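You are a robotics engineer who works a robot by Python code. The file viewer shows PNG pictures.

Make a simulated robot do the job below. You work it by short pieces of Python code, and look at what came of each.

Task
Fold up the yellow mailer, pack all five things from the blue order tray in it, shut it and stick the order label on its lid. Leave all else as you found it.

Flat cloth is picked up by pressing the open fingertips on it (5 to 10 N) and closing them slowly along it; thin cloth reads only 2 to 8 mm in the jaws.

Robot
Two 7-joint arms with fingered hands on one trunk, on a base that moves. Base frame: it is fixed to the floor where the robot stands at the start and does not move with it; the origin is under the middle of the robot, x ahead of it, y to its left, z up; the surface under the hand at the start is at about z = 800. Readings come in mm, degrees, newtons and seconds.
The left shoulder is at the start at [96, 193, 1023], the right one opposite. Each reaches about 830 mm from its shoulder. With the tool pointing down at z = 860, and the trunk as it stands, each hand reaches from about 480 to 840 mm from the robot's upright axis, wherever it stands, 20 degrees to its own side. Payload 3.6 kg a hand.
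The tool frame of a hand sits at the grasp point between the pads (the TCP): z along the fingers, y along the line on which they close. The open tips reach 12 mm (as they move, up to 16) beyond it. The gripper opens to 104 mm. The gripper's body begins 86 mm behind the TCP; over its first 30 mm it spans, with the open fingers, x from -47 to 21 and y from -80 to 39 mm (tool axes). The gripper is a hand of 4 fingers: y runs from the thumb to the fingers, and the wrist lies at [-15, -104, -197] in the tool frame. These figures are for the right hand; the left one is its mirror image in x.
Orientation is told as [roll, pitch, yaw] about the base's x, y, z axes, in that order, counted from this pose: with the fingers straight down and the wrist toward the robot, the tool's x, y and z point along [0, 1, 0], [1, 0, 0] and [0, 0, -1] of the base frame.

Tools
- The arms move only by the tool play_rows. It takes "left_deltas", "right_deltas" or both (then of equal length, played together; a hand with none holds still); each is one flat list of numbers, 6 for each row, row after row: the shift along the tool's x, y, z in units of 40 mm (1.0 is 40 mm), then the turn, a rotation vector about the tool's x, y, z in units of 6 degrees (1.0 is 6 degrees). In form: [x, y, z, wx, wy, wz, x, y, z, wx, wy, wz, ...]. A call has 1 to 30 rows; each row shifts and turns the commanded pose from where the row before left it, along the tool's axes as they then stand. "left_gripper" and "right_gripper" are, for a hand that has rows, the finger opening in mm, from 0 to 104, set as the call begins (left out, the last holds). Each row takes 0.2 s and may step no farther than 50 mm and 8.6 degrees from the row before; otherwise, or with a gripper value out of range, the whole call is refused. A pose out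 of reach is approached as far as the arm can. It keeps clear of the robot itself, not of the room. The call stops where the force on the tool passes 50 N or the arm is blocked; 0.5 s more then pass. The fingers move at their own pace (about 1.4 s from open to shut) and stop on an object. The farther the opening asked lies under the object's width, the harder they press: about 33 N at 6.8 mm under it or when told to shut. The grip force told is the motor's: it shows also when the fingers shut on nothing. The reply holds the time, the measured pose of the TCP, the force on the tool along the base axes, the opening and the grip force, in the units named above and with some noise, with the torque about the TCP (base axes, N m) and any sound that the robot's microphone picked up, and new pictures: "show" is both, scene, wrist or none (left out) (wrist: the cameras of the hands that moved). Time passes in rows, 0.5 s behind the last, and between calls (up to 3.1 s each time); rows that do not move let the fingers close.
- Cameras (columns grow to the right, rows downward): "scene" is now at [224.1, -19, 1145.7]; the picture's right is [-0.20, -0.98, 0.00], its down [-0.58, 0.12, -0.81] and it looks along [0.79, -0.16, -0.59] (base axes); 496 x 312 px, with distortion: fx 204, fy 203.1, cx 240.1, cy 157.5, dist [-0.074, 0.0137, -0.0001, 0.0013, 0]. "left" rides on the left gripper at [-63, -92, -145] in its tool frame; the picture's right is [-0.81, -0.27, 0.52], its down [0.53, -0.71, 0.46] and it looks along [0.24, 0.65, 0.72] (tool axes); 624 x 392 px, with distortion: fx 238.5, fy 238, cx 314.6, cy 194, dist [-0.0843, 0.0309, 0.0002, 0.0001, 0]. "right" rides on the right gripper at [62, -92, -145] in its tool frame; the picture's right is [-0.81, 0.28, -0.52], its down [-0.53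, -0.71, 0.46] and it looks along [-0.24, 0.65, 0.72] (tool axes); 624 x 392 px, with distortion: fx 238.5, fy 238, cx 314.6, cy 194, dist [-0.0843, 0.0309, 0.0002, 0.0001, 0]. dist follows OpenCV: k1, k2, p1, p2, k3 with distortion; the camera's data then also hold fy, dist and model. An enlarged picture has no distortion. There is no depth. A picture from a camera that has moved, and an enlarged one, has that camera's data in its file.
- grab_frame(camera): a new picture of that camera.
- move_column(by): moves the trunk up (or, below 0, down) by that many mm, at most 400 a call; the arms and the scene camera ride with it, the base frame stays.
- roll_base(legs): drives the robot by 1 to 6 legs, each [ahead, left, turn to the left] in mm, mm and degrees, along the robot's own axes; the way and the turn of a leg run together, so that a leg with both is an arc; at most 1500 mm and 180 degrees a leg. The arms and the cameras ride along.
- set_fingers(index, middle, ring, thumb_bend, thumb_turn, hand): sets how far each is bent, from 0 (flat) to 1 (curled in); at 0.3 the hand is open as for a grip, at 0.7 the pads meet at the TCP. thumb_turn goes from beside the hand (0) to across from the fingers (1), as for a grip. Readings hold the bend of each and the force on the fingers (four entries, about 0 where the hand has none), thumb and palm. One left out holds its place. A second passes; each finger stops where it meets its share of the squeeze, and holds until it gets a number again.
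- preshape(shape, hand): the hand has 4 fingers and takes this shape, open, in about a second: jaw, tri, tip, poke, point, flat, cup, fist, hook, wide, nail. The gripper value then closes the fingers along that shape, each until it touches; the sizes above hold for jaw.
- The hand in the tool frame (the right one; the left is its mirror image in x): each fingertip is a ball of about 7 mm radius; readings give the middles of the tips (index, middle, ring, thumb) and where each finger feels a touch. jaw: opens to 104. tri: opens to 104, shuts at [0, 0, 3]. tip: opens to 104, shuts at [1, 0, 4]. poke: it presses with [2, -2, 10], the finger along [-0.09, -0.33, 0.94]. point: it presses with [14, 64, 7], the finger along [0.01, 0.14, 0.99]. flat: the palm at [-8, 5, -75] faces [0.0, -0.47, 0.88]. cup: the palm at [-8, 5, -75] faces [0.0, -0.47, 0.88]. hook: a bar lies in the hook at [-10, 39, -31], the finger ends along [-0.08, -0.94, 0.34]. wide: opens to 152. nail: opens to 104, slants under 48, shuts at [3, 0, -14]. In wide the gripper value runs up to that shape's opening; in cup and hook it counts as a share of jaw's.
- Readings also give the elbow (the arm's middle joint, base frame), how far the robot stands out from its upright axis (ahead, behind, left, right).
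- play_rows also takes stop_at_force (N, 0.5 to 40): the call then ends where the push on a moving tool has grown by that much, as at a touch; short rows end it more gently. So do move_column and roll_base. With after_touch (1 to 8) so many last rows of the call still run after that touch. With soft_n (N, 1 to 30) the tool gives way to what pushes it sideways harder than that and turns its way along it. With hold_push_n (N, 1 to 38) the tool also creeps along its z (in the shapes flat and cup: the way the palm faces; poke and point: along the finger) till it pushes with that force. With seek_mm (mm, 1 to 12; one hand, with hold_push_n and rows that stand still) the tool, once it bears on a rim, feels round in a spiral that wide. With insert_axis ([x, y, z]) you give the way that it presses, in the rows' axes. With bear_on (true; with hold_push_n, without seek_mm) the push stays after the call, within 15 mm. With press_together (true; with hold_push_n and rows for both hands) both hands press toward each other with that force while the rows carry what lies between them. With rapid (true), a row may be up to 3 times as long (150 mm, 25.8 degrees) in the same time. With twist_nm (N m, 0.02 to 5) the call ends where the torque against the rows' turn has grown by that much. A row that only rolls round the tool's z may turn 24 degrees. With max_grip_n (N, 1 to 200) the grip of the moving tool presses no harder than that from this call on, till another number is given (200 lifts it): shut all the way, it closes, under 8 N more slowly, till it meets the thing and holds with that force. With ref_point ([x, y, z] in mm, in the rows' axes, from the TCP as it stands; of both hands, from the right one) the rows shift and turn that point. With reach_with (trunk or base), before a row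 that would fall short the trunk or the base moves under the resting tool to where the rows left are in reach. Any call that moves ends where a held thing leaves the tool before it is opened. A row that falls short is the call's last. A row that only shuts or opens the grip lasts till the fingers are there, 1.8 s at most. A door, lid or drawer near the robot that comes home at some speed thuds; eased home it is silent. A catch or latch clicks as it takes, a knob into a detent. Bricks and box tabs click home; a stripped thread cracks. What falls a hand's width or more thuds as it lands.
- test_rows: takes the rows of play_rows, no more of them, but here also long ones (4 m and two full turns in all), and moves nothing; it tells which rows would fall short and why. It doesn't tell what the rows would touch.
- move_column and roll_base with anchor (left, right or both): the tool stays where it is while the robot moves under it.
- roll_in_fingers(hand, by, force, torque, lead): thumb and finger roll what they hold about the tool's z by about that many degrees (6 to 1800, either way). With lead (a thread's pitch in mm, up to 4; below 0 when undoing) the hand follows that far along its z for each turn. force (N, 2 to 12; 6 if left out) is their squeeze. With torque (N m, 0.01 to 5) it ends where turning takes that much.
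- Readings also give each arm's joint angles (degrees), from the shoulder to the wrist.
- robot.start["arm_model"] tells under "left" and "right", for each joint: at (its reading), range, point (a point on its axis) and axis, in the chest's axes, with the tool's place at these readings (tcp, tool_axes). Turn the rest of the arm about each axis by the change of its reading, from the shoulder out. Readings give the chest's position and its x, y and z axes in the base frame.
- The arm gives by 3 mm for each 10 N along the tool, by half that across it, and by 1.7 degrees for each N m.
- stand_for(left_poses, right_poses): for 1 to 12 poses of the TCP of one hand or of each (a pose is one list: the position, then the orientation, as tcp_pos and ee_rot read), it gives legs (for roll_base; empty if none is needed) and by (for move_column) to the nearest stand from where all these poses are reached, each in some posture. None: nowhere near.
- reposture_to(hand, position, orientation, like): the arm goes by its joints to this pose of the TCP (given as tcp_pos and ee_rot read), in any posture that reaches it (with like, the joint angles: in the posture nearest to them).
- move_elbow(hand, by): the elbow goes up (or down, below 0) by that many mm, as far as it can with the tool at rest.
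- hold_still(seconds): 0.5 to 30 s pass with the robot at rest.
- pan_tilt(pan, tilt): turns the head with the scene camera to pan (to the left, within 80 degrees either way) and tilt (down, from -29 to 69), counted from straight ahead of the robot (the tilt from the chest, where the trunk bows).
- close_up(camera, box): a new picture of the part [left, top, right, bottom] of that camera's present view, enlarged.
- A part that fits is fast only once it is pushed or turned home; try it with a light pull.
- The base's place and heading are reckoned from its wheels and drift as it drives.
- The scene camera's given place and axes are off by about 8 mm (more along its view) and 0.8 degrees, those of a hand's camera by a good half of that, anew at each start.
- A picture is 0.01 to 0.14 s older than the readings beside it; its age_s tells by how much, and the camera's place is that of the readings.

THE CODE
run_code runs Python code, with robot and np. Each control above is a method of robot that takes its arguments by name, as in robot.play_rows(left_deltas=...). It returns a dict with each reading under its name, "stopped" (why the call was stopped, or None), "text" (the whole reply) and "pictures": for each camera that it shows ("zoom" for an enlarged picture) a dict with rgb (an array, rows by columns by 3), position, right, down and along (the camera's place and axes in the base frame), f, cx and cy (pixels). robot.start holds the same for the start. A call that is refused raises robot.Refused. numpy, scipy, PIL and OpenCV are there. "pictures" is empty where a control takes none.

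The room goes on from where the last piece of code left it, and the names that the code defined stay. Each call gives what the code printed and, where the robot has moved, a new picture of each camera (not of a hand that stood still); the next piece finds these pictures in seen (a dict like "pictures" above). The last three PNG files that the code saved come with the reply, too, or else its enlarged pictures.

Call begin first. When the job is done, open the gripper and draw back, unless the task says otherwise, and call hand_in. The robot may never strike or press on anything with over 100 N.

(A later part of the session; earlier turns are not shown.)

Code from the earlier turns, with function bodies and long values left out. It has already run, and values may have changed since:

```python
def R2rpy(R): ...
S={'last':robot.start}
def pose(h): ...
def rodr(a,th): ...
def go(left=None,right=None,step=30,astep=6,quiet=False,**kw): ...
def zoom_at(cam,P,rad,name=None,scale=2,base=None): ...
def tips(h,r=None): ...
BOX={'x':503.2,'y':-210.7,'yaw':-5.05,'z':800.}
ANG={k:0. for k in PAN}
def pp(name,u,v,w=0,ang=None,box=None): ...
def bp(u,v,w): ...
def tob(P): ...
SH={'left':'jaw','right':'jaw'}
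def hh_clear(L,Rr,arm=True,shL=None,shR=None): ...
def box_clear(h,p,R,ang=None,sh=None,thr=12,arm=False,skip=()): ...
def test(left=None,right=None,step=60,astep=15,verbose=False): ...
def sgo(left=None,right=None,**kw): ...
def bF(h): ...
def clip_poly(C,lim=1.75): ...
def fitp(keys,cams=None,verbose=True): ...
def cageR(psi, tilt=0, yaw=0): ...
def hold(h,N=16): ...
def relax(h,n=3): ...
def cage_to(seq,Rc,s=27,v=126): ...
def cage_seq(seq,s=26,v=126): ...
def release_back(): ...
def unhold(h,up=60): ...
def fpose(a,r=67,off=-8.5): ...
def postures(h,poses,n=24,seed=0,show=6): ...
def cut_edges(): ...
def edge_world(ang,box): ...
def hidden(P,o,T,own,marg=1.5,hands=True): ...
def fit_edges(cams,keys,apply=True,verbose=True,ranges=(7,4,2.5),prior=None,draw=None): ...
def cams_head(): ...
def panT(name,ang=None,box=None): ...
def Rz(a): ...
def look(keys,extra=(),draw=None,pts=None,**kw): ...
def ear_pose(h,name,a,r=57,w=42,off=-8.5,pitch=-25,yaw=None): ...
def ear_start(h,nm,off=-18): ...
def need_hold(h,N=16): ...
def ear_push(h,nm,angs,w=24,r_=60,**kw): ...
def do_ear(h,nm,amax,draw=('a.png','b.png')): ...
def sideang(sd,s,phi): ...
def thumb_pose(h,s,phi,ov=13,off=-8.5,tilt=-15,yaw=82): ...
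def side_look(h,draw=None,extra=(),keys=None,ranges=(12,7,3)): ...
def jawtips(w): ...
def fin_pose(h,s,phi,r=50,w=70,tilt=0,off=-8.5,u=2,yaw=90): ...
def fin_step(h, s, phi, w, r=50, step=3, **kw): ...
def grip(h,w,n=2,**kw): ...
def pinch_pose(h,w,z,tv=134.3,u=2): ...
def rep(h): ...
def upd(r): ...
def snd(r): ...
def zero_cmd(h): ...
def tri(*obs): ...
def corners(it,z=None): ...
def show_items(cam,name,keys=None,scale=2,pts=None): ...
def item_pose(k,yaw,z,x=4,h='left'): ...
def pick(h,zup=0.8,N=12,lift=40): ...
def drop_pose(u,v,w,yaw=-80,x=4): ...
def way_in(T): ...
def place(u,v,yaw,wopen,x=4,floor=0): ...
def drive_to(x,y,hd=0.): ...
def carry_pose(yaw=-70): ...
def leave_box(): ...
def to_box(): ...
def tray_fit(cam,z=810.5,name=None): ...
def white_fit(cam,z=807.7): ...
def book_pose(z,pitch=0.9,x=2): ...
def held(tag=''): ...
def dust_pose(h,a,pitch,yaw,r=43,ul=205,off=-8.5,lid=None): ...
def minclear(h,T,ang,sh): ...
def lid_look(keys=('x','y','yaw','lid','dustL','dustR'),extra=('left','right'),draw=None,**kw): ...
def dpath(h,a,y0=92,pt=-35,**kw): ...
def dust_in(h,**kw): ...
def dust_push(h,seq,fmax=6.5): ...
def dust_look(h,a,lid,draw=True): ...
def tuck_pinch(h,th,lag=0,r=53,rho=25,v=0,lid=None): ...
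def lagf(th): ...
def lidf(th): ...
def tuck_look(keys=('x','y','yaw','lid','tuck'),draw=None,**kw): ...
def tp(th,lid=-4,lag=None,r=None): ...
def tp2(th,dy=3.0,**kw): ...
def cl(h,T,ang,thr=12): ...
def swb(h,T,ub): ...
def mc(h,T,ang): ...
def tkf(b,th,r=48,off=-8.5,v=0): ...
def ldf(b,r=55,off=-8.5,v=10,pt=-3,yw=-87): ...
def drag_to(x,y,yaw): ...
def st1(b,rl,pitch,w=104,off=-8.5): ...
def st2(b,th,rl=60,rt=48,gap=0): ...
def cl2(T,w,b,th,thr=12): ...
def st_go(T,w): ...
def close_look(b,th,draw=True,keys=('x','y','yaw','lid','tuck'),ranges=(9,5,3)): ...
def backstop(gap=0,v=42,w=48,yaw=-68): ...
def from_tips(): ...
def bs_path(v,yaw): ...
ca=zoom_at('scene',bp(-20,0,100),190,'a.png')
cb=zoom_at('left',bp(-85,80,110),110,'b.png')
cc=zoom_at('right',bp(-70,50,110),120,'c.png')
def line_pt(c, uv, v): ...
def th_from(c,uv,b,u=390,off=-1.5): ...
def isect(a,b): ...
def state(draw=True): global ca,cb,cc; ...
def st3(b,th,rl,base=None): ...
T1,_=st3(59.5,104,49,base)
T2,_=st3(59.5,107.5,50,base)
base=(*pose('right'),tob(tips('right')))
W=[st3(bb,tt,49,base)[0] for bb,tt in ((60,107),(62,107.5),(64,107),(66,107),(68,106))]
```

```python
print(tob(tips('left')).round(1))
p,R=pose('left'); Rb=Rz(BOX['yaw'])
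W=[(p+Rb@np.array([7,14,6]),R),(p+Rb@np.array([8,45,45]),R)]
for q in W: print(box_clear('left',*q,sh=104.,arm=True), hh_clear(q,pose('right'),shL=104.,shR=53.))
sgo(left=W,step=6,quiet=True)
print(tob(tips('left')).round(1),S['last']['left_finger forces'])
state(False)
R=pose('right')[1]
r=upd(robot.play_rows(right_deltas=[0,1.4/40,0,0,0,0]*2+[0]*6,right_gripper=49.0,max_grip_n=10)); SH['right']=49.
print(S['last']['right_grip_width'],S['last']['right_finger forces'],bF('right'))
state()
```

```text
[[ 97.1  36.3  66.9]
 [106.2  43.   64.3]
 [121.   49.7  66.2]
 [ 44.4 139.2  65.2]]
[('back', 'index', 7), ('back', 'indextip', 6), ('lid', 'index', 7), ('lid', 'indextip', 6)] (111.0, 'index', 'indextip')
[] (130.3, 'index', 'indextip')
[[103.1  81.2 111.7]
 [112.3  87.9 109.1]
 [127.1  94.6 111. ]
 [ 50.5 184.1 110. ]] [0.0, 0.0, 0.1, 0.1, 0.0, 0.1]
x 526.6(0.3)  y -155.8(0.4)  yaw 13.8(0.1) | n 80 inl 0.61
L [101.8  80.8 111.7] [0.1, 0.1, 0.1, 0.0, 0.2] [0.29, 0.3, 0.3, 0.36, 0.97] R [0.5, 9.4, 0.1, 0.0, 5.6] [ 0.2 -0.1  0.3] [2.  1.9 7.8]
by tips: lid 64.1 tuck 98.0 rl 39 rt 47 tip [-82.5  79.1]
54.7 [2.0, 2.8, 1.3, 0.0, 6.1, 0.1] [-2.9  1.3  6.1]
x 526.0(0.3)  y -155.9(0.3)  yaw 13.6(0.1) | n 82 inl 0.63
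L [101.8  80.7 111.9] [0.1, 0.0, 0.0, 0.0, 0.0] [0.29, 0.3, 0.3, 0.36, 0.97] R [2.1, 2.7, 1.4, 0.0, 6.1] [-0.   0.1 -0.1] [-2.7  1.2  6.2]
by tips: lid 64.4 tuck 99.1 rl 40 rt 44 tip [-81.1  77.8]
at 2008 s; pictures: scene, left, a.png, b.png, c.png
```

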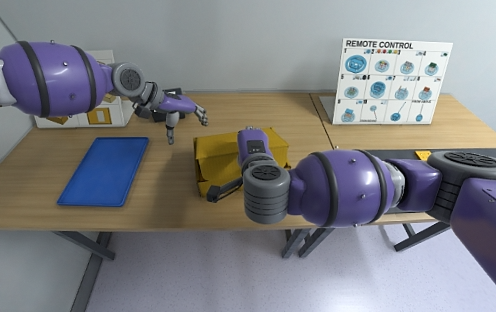

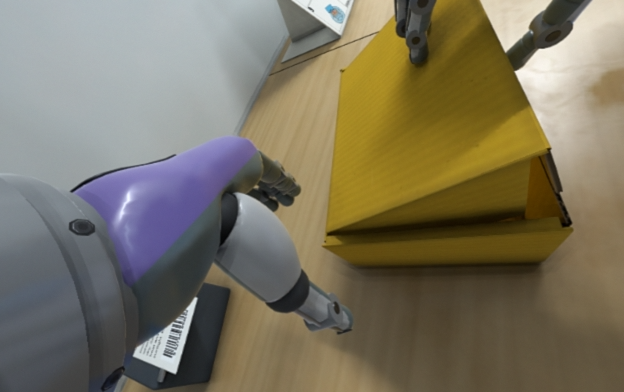

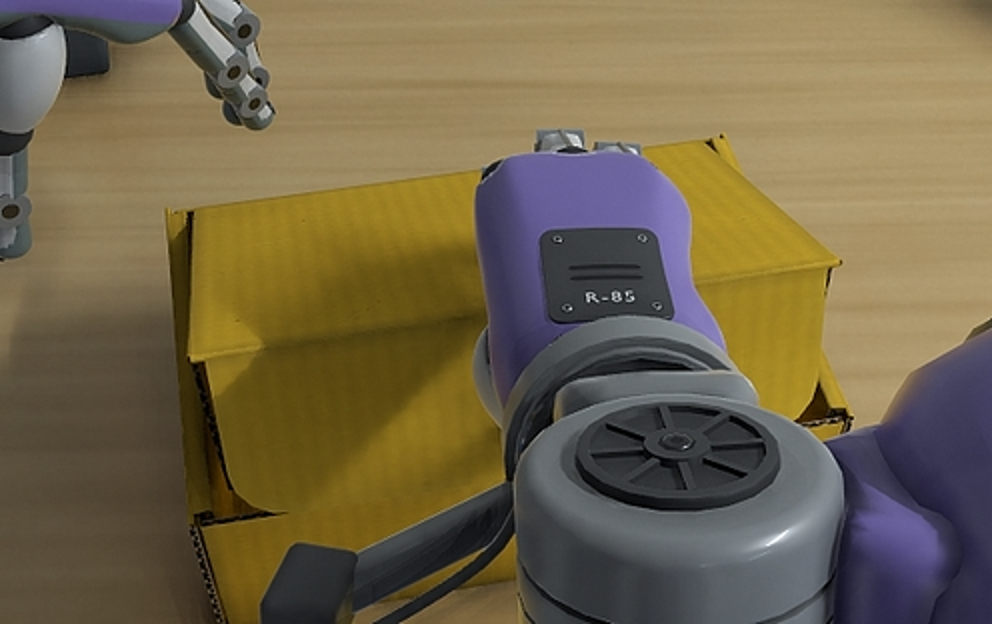

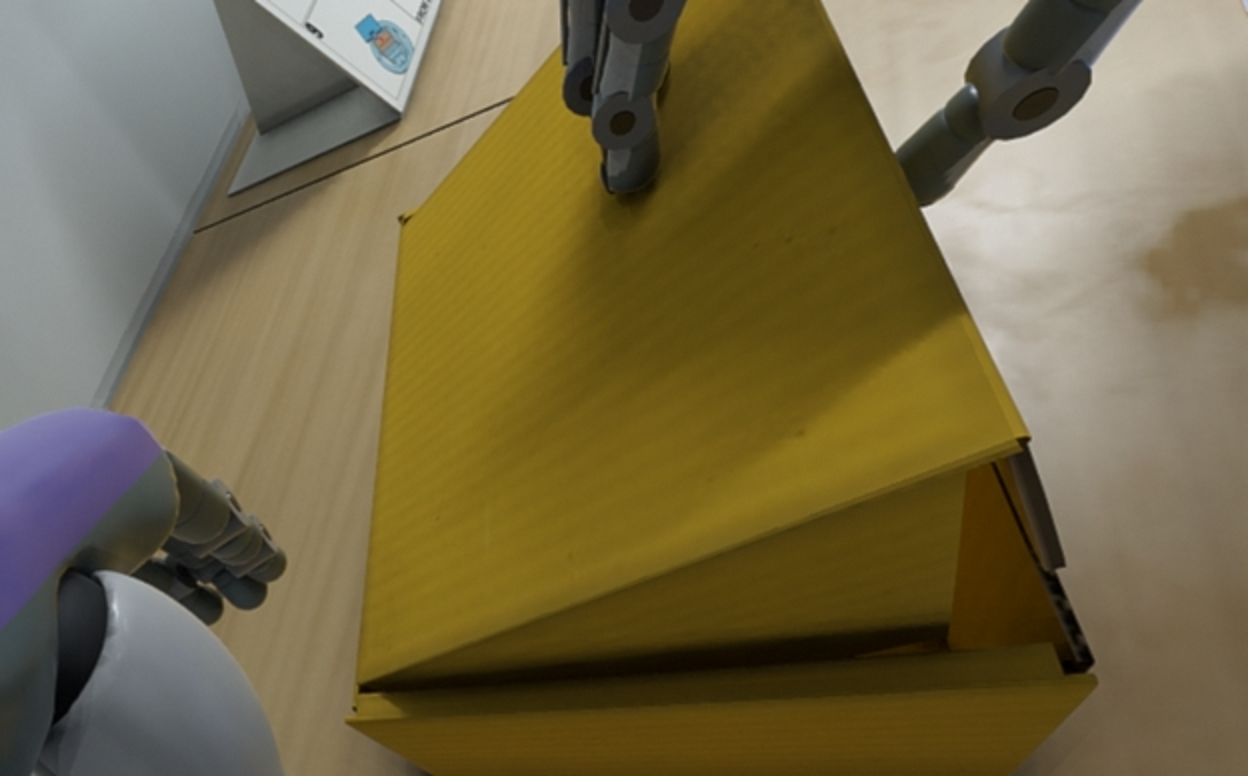

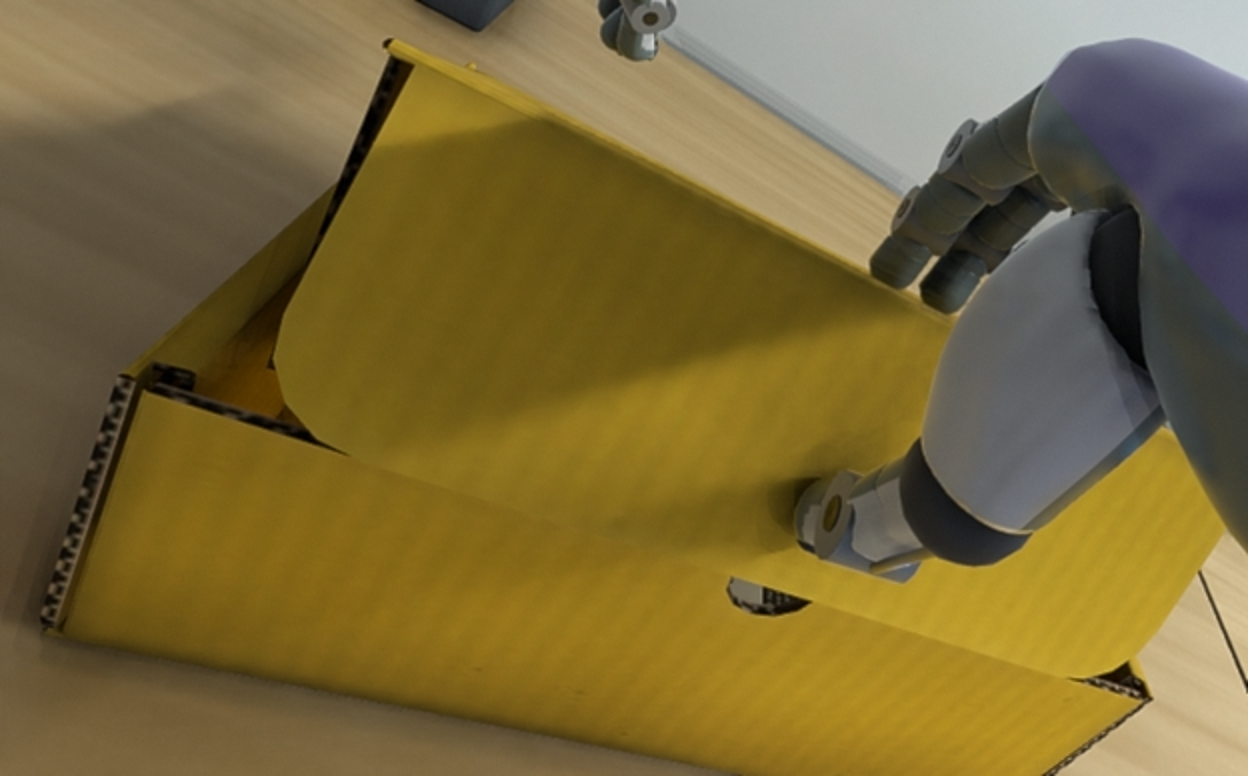

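```python
r=upd(robot.play_rows(right_deltas=[0]*6*4,right_gripper=48.0,max_grip_n=18)); SH['right']=48.
print(S['last']['right_grip_width'],S['last']['right_grasp_force'],S['last']['right_finger forces'],bF('right'))
state()
```

```text
54.2 4.8 [2.2, 2.8, 1.5, 0.0, 5.0, 0.0] [-2.6  1.2  6. ]
x 526.7(0.3)  y -156.9(0.3)  yaw 13.4(0.1) | n 83 inl 0.63
L [101.1  82.3 111.8] [0.0, 0.0, 0.1, 0.1, 0.1] [0.29, 0.3, 0.3, 0.36, 0.97] R [2.2, 2.7, 1.5, 0.0, 5.0] [-0.2  0.1  0.2] [-2.8  1.1  5.7]
by tips: lid 64.4 tuck 98.6 rl 39 rt 44 tip [-81.7  77.8]
at 2011 s; pictures: scene, a.png, b.png, c.png
```

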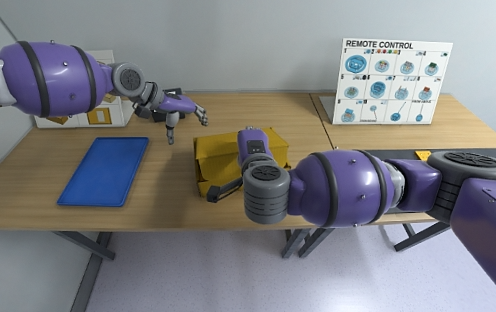

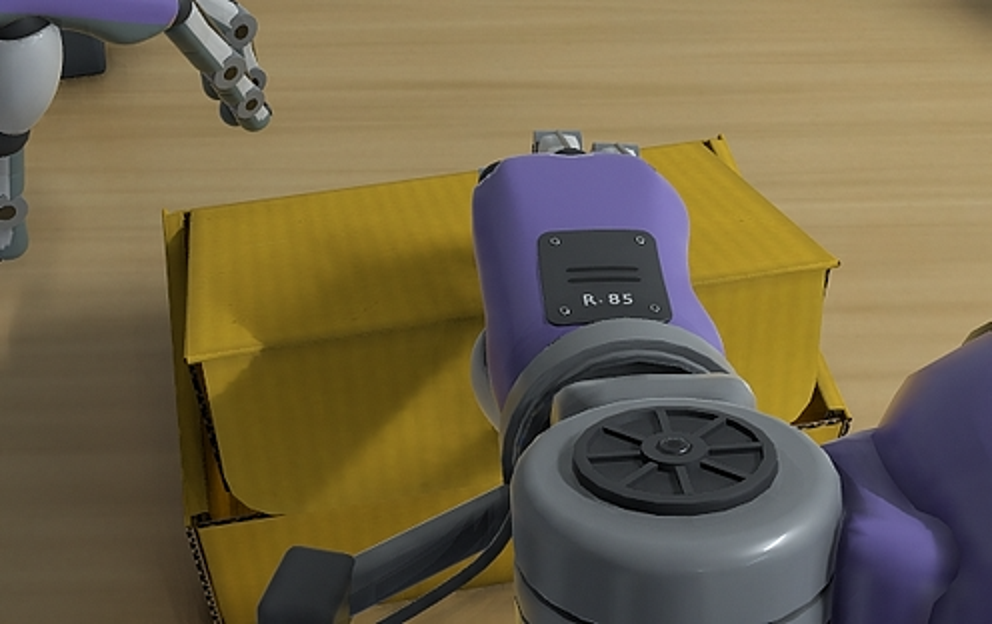

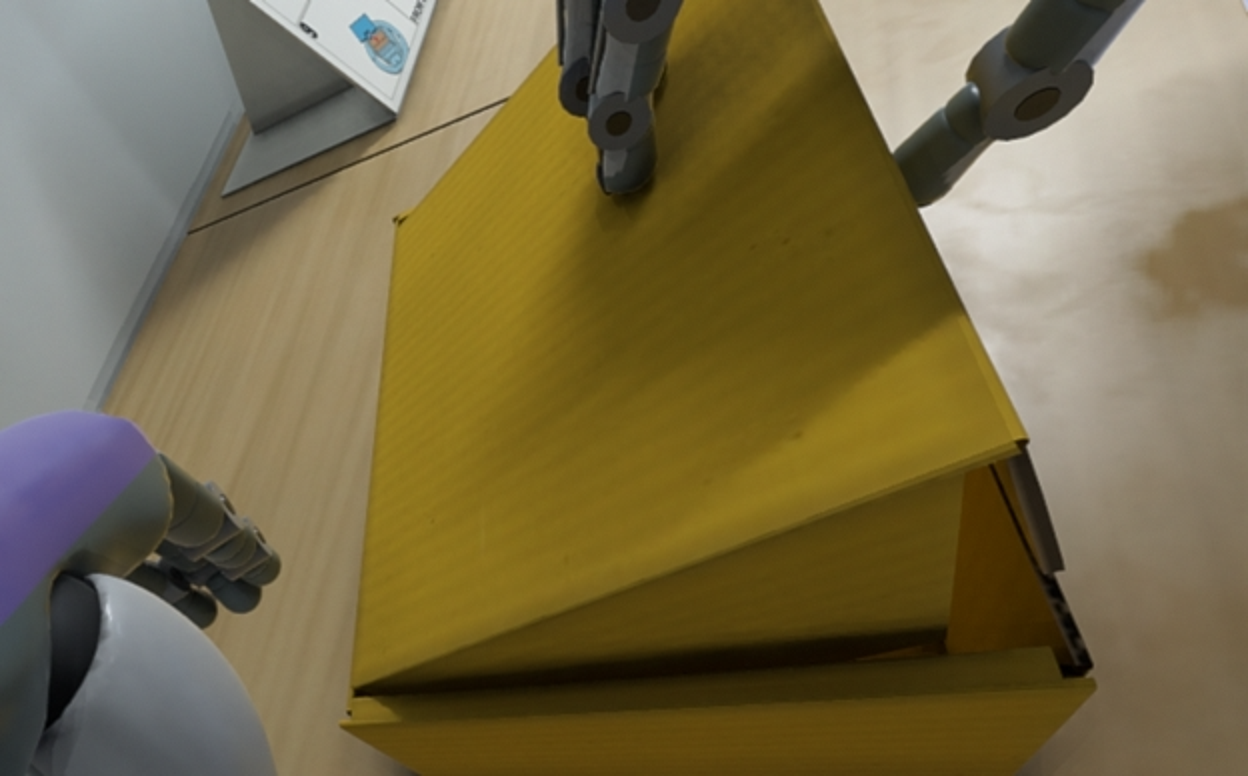

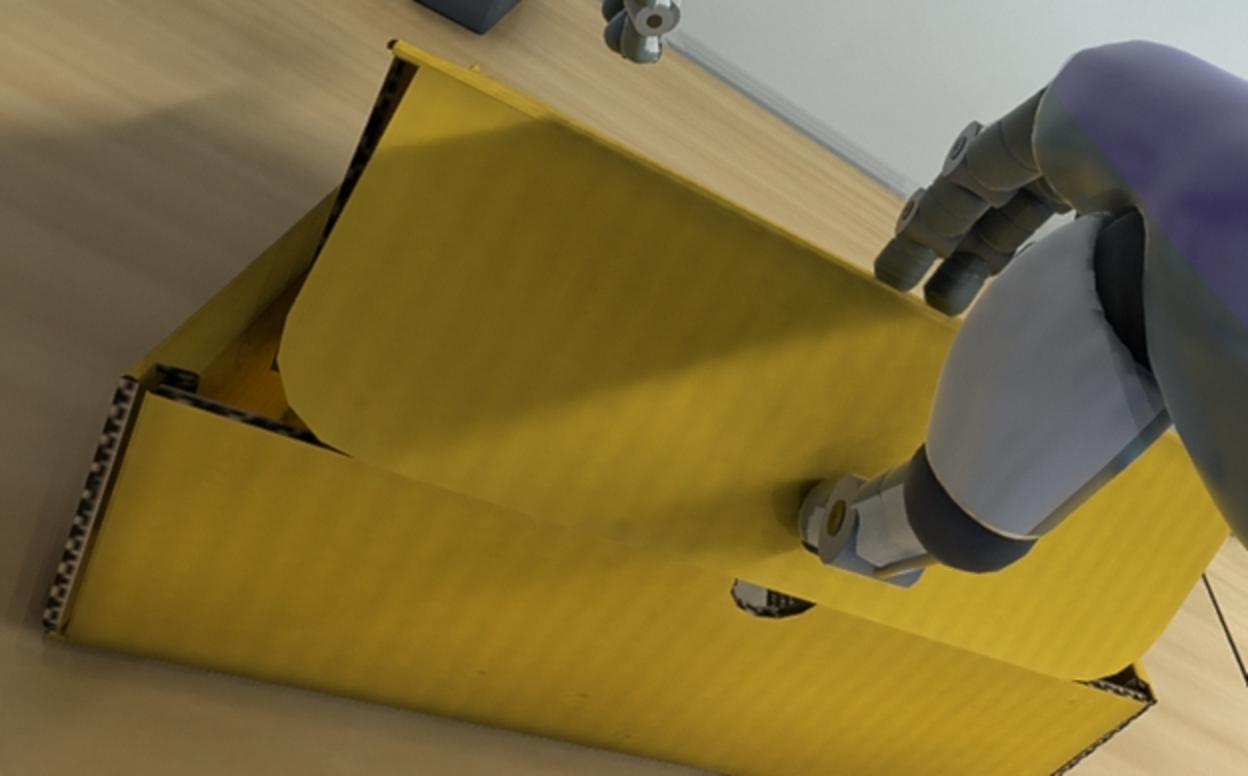

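```python
def nudge(h,d,n=1,**kw):
    R=pose(h)[1]; return upd(robot.play_rows(**{h+'_deltas':list(map(float,np.r_[R.T@(Rz(BOX['yaw'])@np.array(d,float))/40,0,0,0]))+[0]*6*n},**kw))
w0=S['last']['right_grip_width']
for i in range(4):
    nudge('right',[0.35,0,0.45],2)
    L=S['last']; print(L['right_grip_width'],L['right_grasp_force'],L['right_finger forces'][:5],np.round(np.array(L['right_mean force']),1),tob(tips('right'))[[1,3]][:,[0,2]].ravel().round(1))
    if L['right_grip_width']<w0-2 or L['right_mean force'][2]<3: break
state()
```

```text
54.3 4.7 [2.1, 2.8, 1.5, 0.0, 5.0] [-3.1  0.2  5.7] [-23.4 136.9 -83.1 106.2]
54.5 5.0 [2.0, 2.7, 1.4, 0.0, 5.7] [-3.8 -0.   6.5] [-23.2 137.  -83.9 105.8]
54.2 5.0 [2.0, 2.4, 1.0, 0.0, 4.7] [-2.9  0.2  4.9] [-23.4 137.4 -82.7 106.5]
53.5 4.8 [2.0, 2.2, 1.0, 0.0, 4.0] [-2.8  0.3  4.1] [-21.1 136.7 -80.4 105.8]
x 525.8(0.3)  y -156.5(0.3)  yaw 13.2(0.1) | n 102 inl 0.61
L [101.7  81.9 111.8] [0.0, 0.0, 0.1, 0.0, 0.0] [0.29, 0.3, 0.3, 0.36, 0.97] R [2.1, 2.3, 1.0, 0.0, 3.9] [ 0.1  0.3 -0.1] [-2.5  1.4  4. ]
by tips: lid 63.9 tuck 103.2 rl 42 rt 45 tip [-76.2  78. ]
at 2015 s; pictures: scene, a.png, b.png, c.png
```

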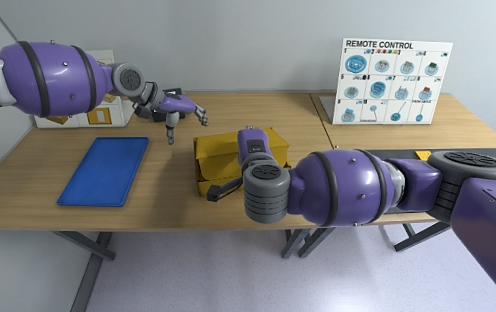

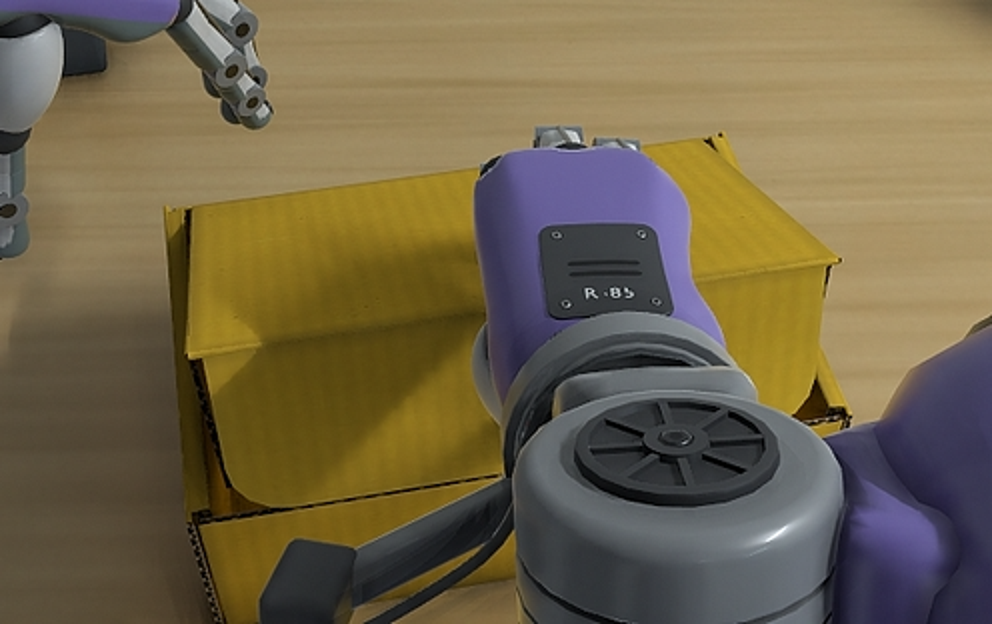

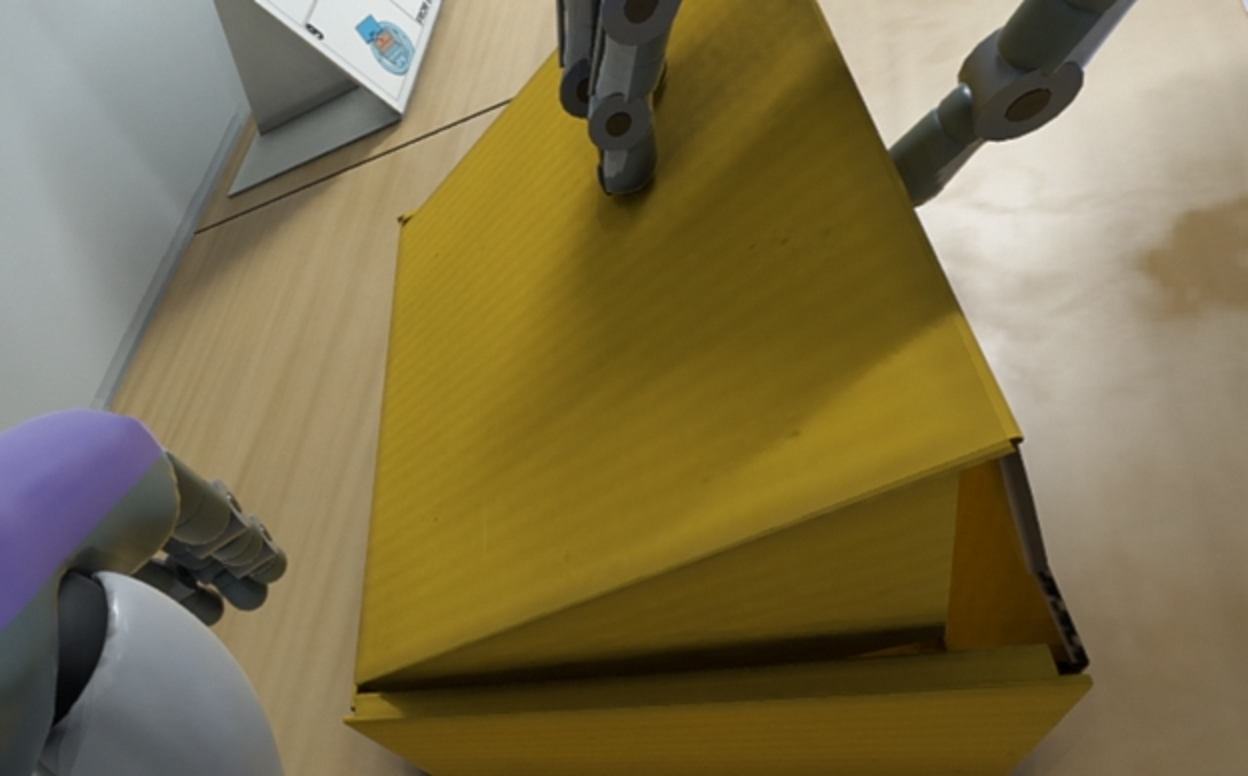

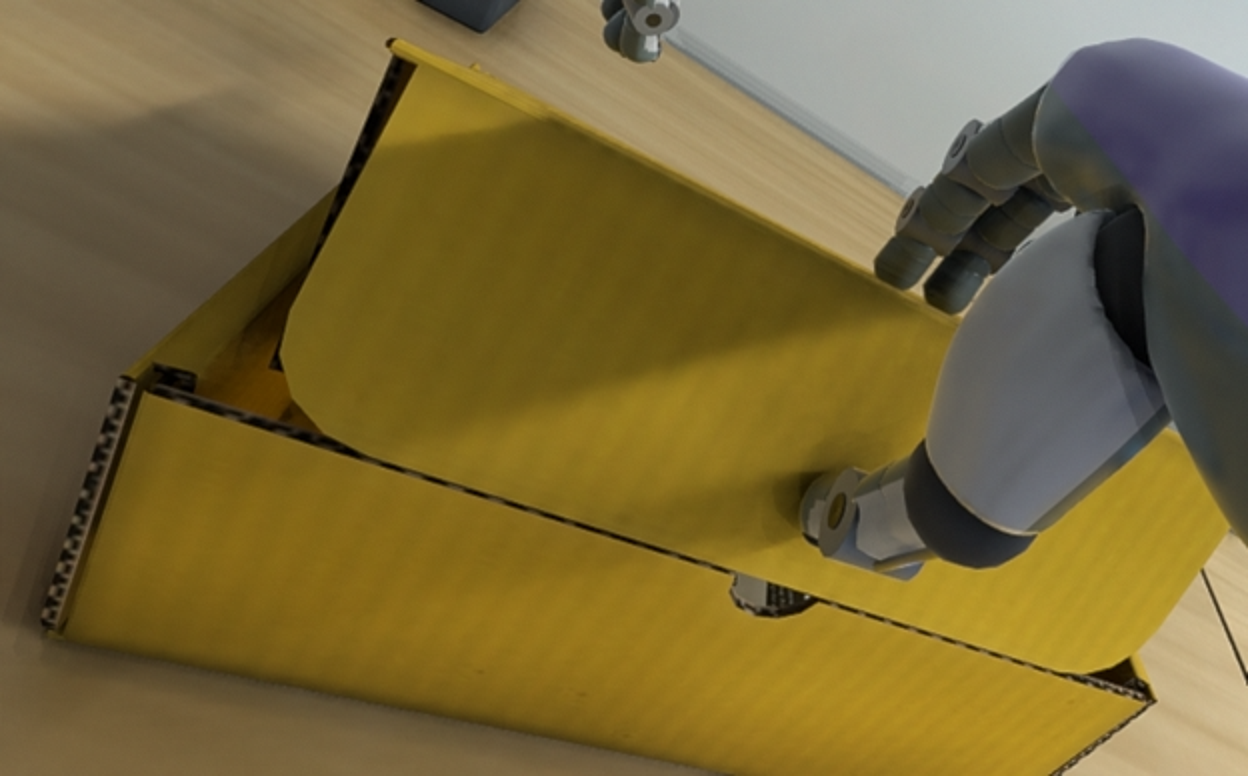

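```python
for i in range(4):
    nudge('right',[0.7,0,0.1],2)
    L=S['last']; print(L['right_grip_width'],L['right_grasp_force'],L['right_finger forces'][:5],np.round(np.array(L['right_mean force']),1),tob(tips('right'))[[1,3]][:,[0,2]].ravel().round(1))
    if L['right_mean force'][2]<2.6: break
state()
```

```text
52.7 4.6 [2.0, 2.4, 1.0, 0.0, 3.6] [-3.1  0.6  4.5] [-19.8 136.6 -78.5 106.7]
52.7 5.3 [2.0, 2.4, 0.9, 0.1, 3.6] [-3.   0.1  4.8] [-21.3 137.4 -80.  107.5]
52.0 4.4 [2.4, 2.9, 0.8, 0.0, 4.1] [-3.   0.1  5. ] [-20.9 136.7 -78.3 107. ]
48.9 4.5 [1.4, 2.2, 0.2, 0.0, 3.5] [-1.2  0.9  1.4] [-18.3 135.6 -74.  107.3]
x 530.4(0.3)  y -156.5(0.3)  yaw 13.0(0.1) | n 114 inl 0.71
L [ 97.2  83.3 111.7] [0.1, 0.0, 0.1, 0.0, 0.0] [0.29, 0.3, 0.3, 0.36, 0.97] R [1.2, 1.8, 0.2, 0.1, 3.0] [-0.   0.3  0.1] [-1.7  0.1  1.1]
by tips: lid 65.0 tuck 104.3 rl 41 rt 40 tip [-74.7  74.5]
at 2020 s; pictures: scene, right, a.png, b.png, c.png
```

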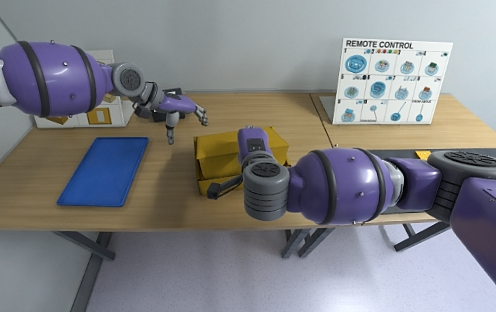

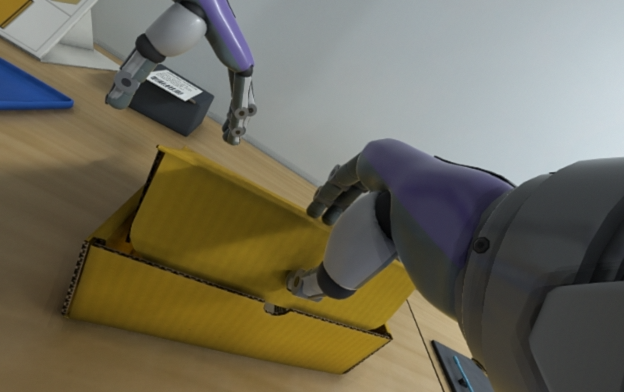

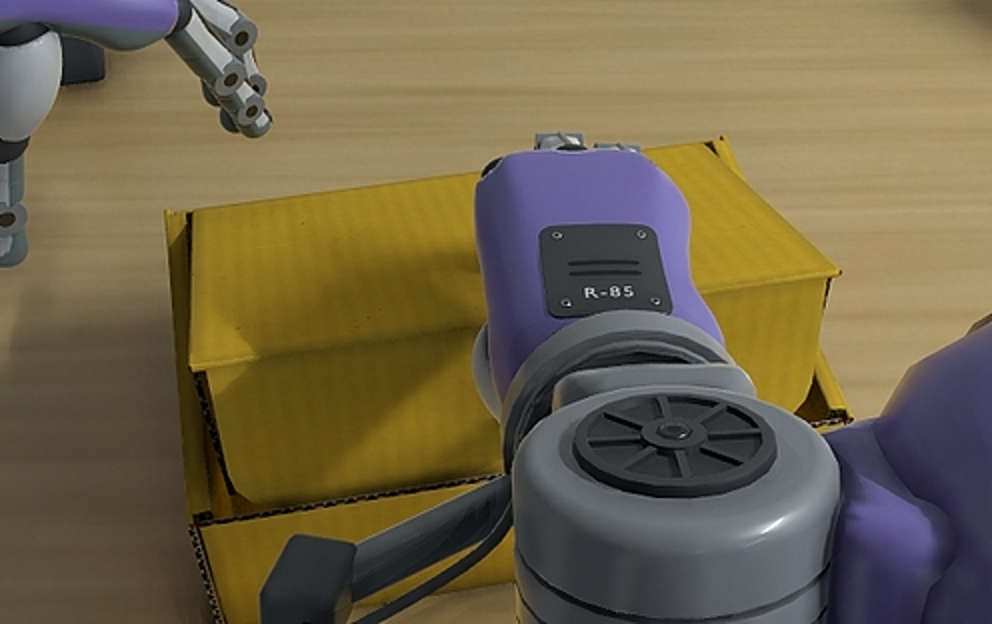

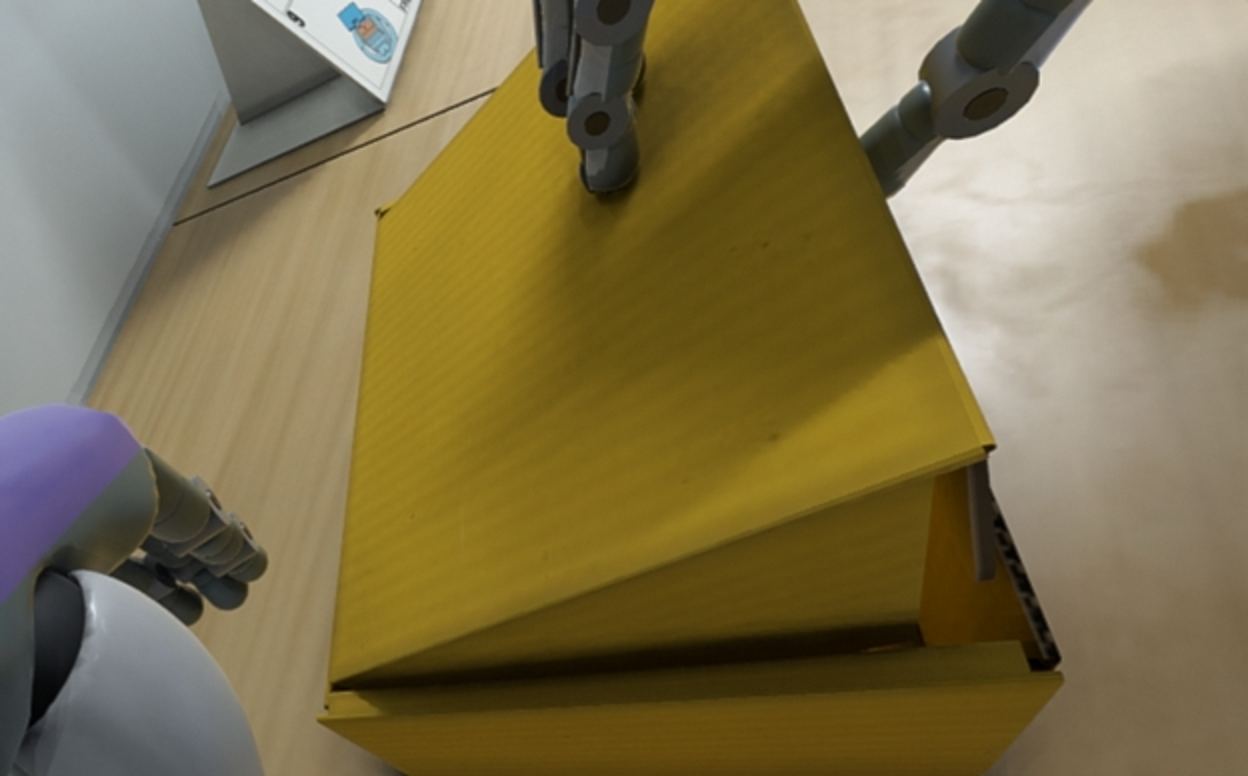

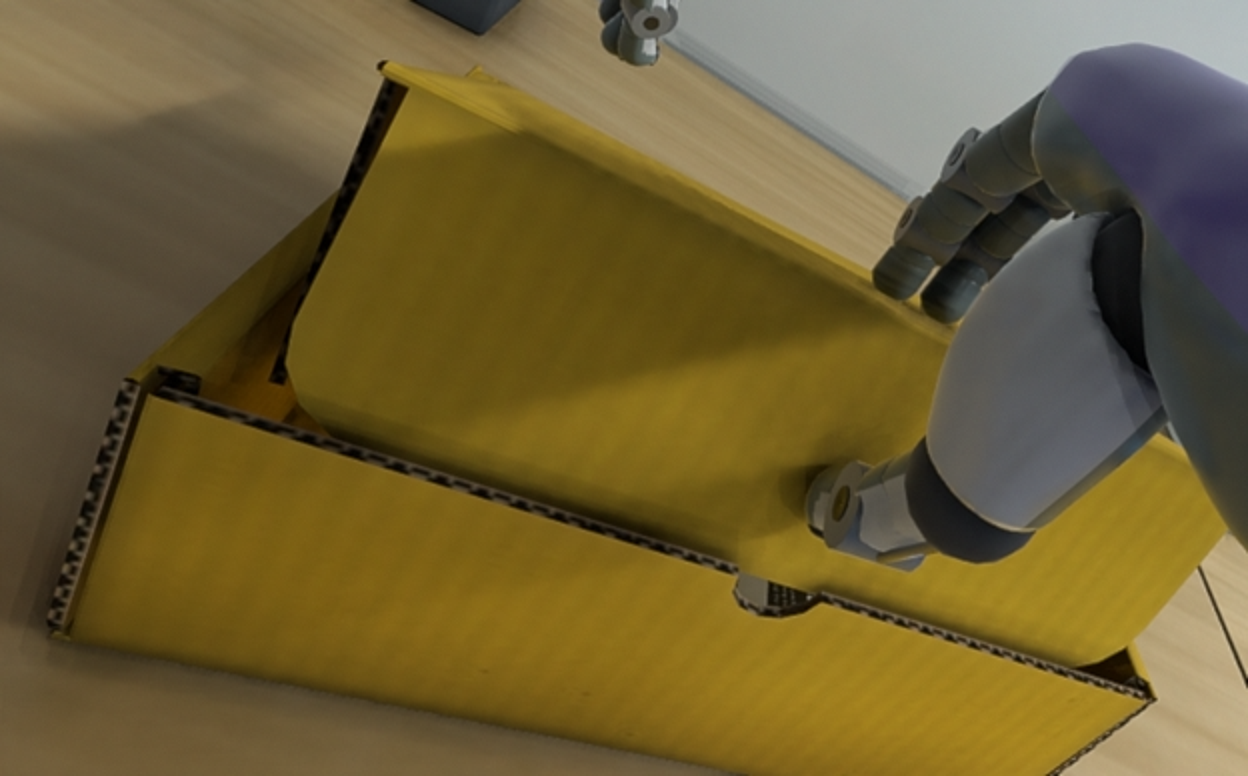

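```python
def hinge_rot(T0,deg,frac=1.0):
    H=bp(81.3,0,77.5); dR=rodr(Rz(BOX['yaw'])@np.array([0,-1.,0]),np.radians(deg))
    return (H+dR@(T0[0]-H),dR@T0[1])
T0=pose('right'); W=[hinge_rot(T0,d) for d in (2,4,6)]
print([ (q[0]-T0[0]).round(1) for q in W], R2rpy(W[-1][1]), cl2(W[-1],49,71,104,8), test(right=W))
for q in W:
    for k in range(2):
        r=go(right=q,step=2.5,astep=1.5,quiet=True,stop_at_force=5)
        if not r['stopped'] or 'left the tool' not in r['stopped']: break
    from_tips(); print('  ',S['last']['right_finger forces'][:5],bF('right'))
    if r['stopped']: break
state()
```

```text
[array([-1.5, -0.3, -4.7]), array([-2.9, -0.7, -9.4]), array([ -4.1,  -0.9, -14.2])] [  2.3 -33.1   2.8] [('front', 'thumbtip', 8), ('lid', 'indextip', 1), ('lid', 'middletip', -1), ('lid', 'ringtip', 1), ('tuck', 'thumbtip', 1)] True
by tips: lid 66.9 tuck 103.8 rl 40 rt 41 tip [-75.2  69.6]
   [1.1, 2.4, 0.1, 0.1, 2.6] [-1.6 -0.5  1.8]
by tips: lid 68.5 tuck 103.9 rl 40 rt 41 tip [-74.7  65.1]
   [0.6, 1.1, 0.1, 0.0, 2.5] [-1.2  0.9  1.2]
by tips: lid 70.7 tuck 104.9 rl 40 rt 40 tip [-72.8  59. ]
   [0.6, 1.3, 0.1, 0.0, 1.9] [-0.8  0.3  1. ]
x 533.2(0.3)  y -157.8(0.3)  yaw 12.4(0.1) | n 93 inl 0.80
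L [ 93.9  86.1 111.5] [0.0, 0.0, 0.0, 0.0, 0.0] [0.29, 0.3, 0.3, 0.36, 0.97] R [0.6, 1.5, 0.1, 0.0, 1.5] [ 0.1 -0.   0.2] [-0.8 -0.2  0.7]
by tips: lid 71.2 tuck 101.2 rl 38 rt 40 tip [-77.2  58. ]
at 2026 s; pictures: scene, right, a.png, b.png, c.png
```

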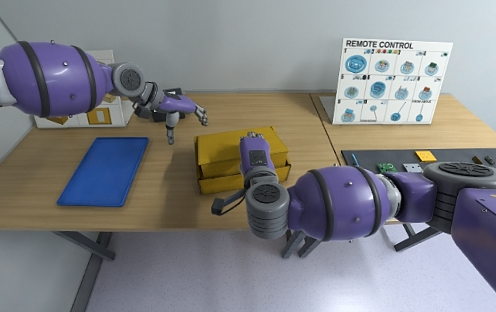

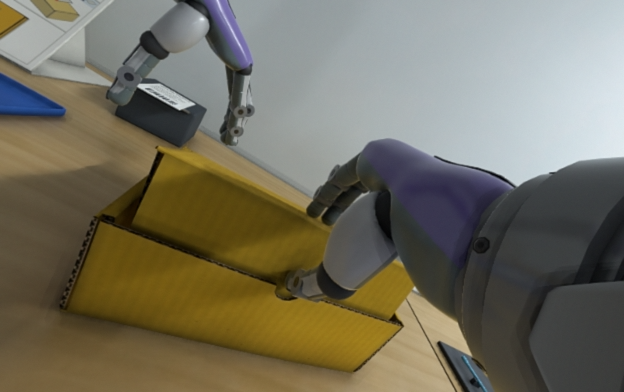

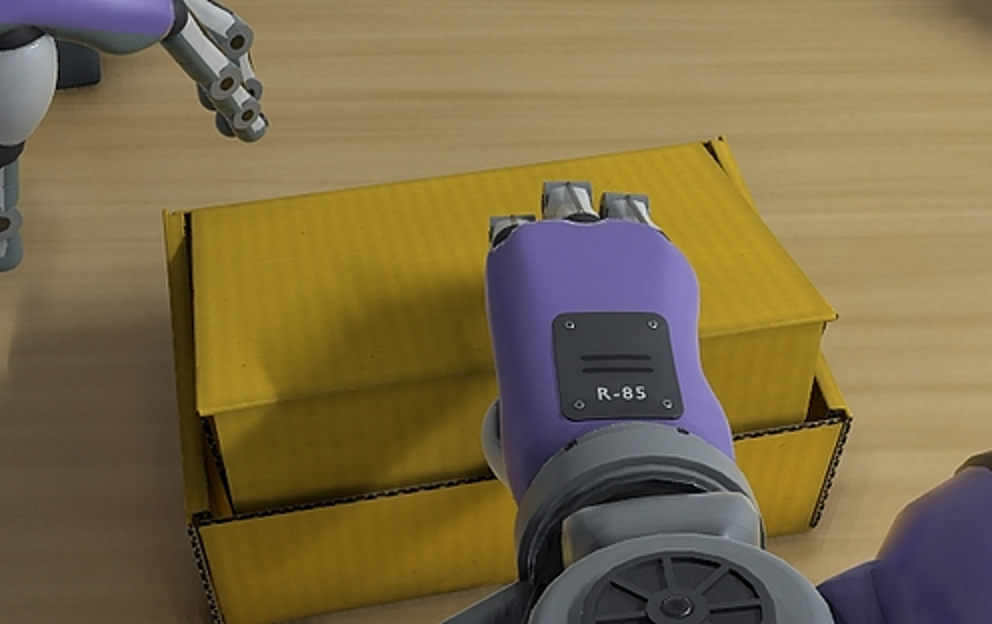

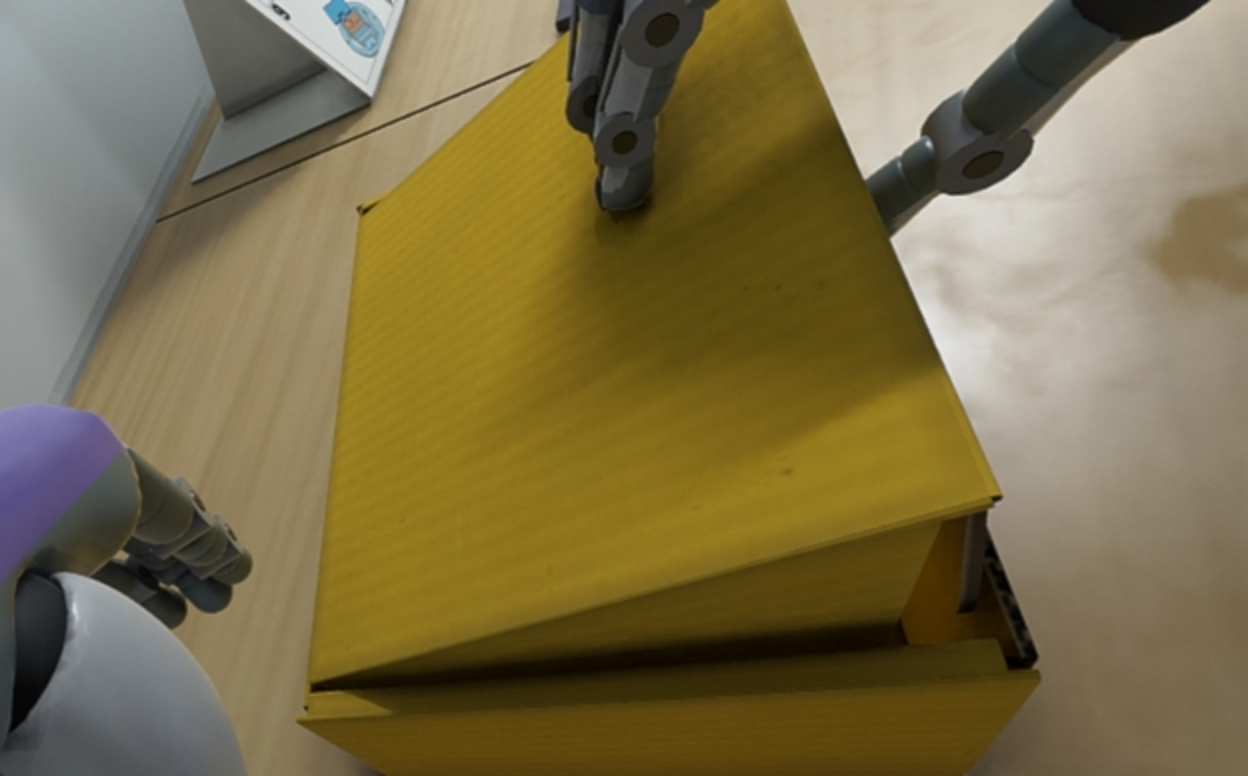

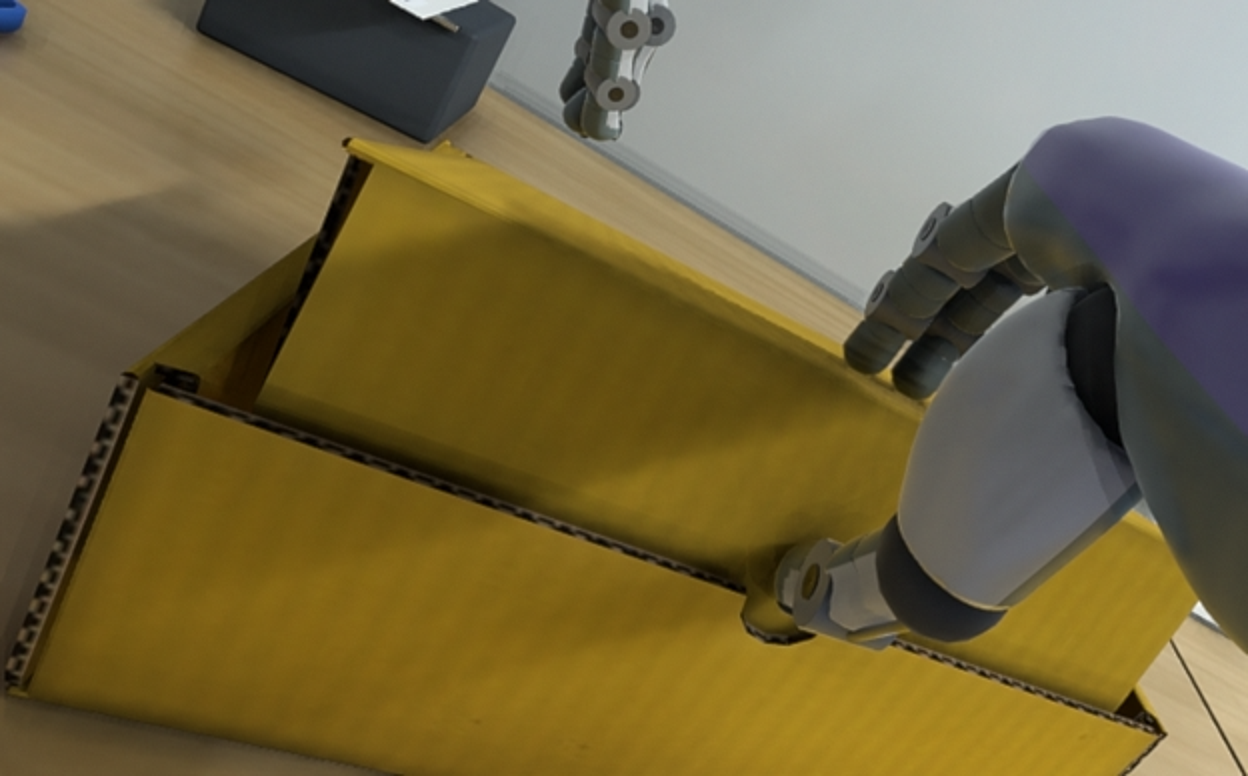

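```python
print(S['last']['right_bend'])
r=upd(robot.set_fingers(hand='right',thumb_bend=0.28))
print(S['last']['right_bend'],S['last']['right_fingertips'],S['last']['right_finger forces'],bF('right'))
print(tob(tips('right')).round(1))
look(('x','y','yaw'),(('left',bp(-40,80,60),130),'right'),pts=((bp(0,0,80),190),),ranges=(7,5,3),draw=['a.png','b.png','c.png'])
```

```text
[0.51, 0.5, 0.51, 0.51, 1.0]
[0.51, 0.5, 0.51, 0.3, 1.0] [[6.0, 31.5, 3.4], [-10.0, 33.1, 4.5], [-27.4, 32.0, -0.5], [-4.2, -58.6, 0.9]] [0.4, 0.4, 0.0, 0.1, 0.0, 0.0] [0.6 0.  0.6]
[[ -29.5   -2.8  124.4]
 [ -29.9  -18.9  123.8]
 [ -36.1  -35.7  126.7]
 [-108.6    1.    75.5]]
x 533.0(0.3)  y -157.9(0.3)  yaw 12.5(0.1) | n 95 inl 0.76
at 2027 s; pictures: scene, right, a.png, b.png, c.png
```

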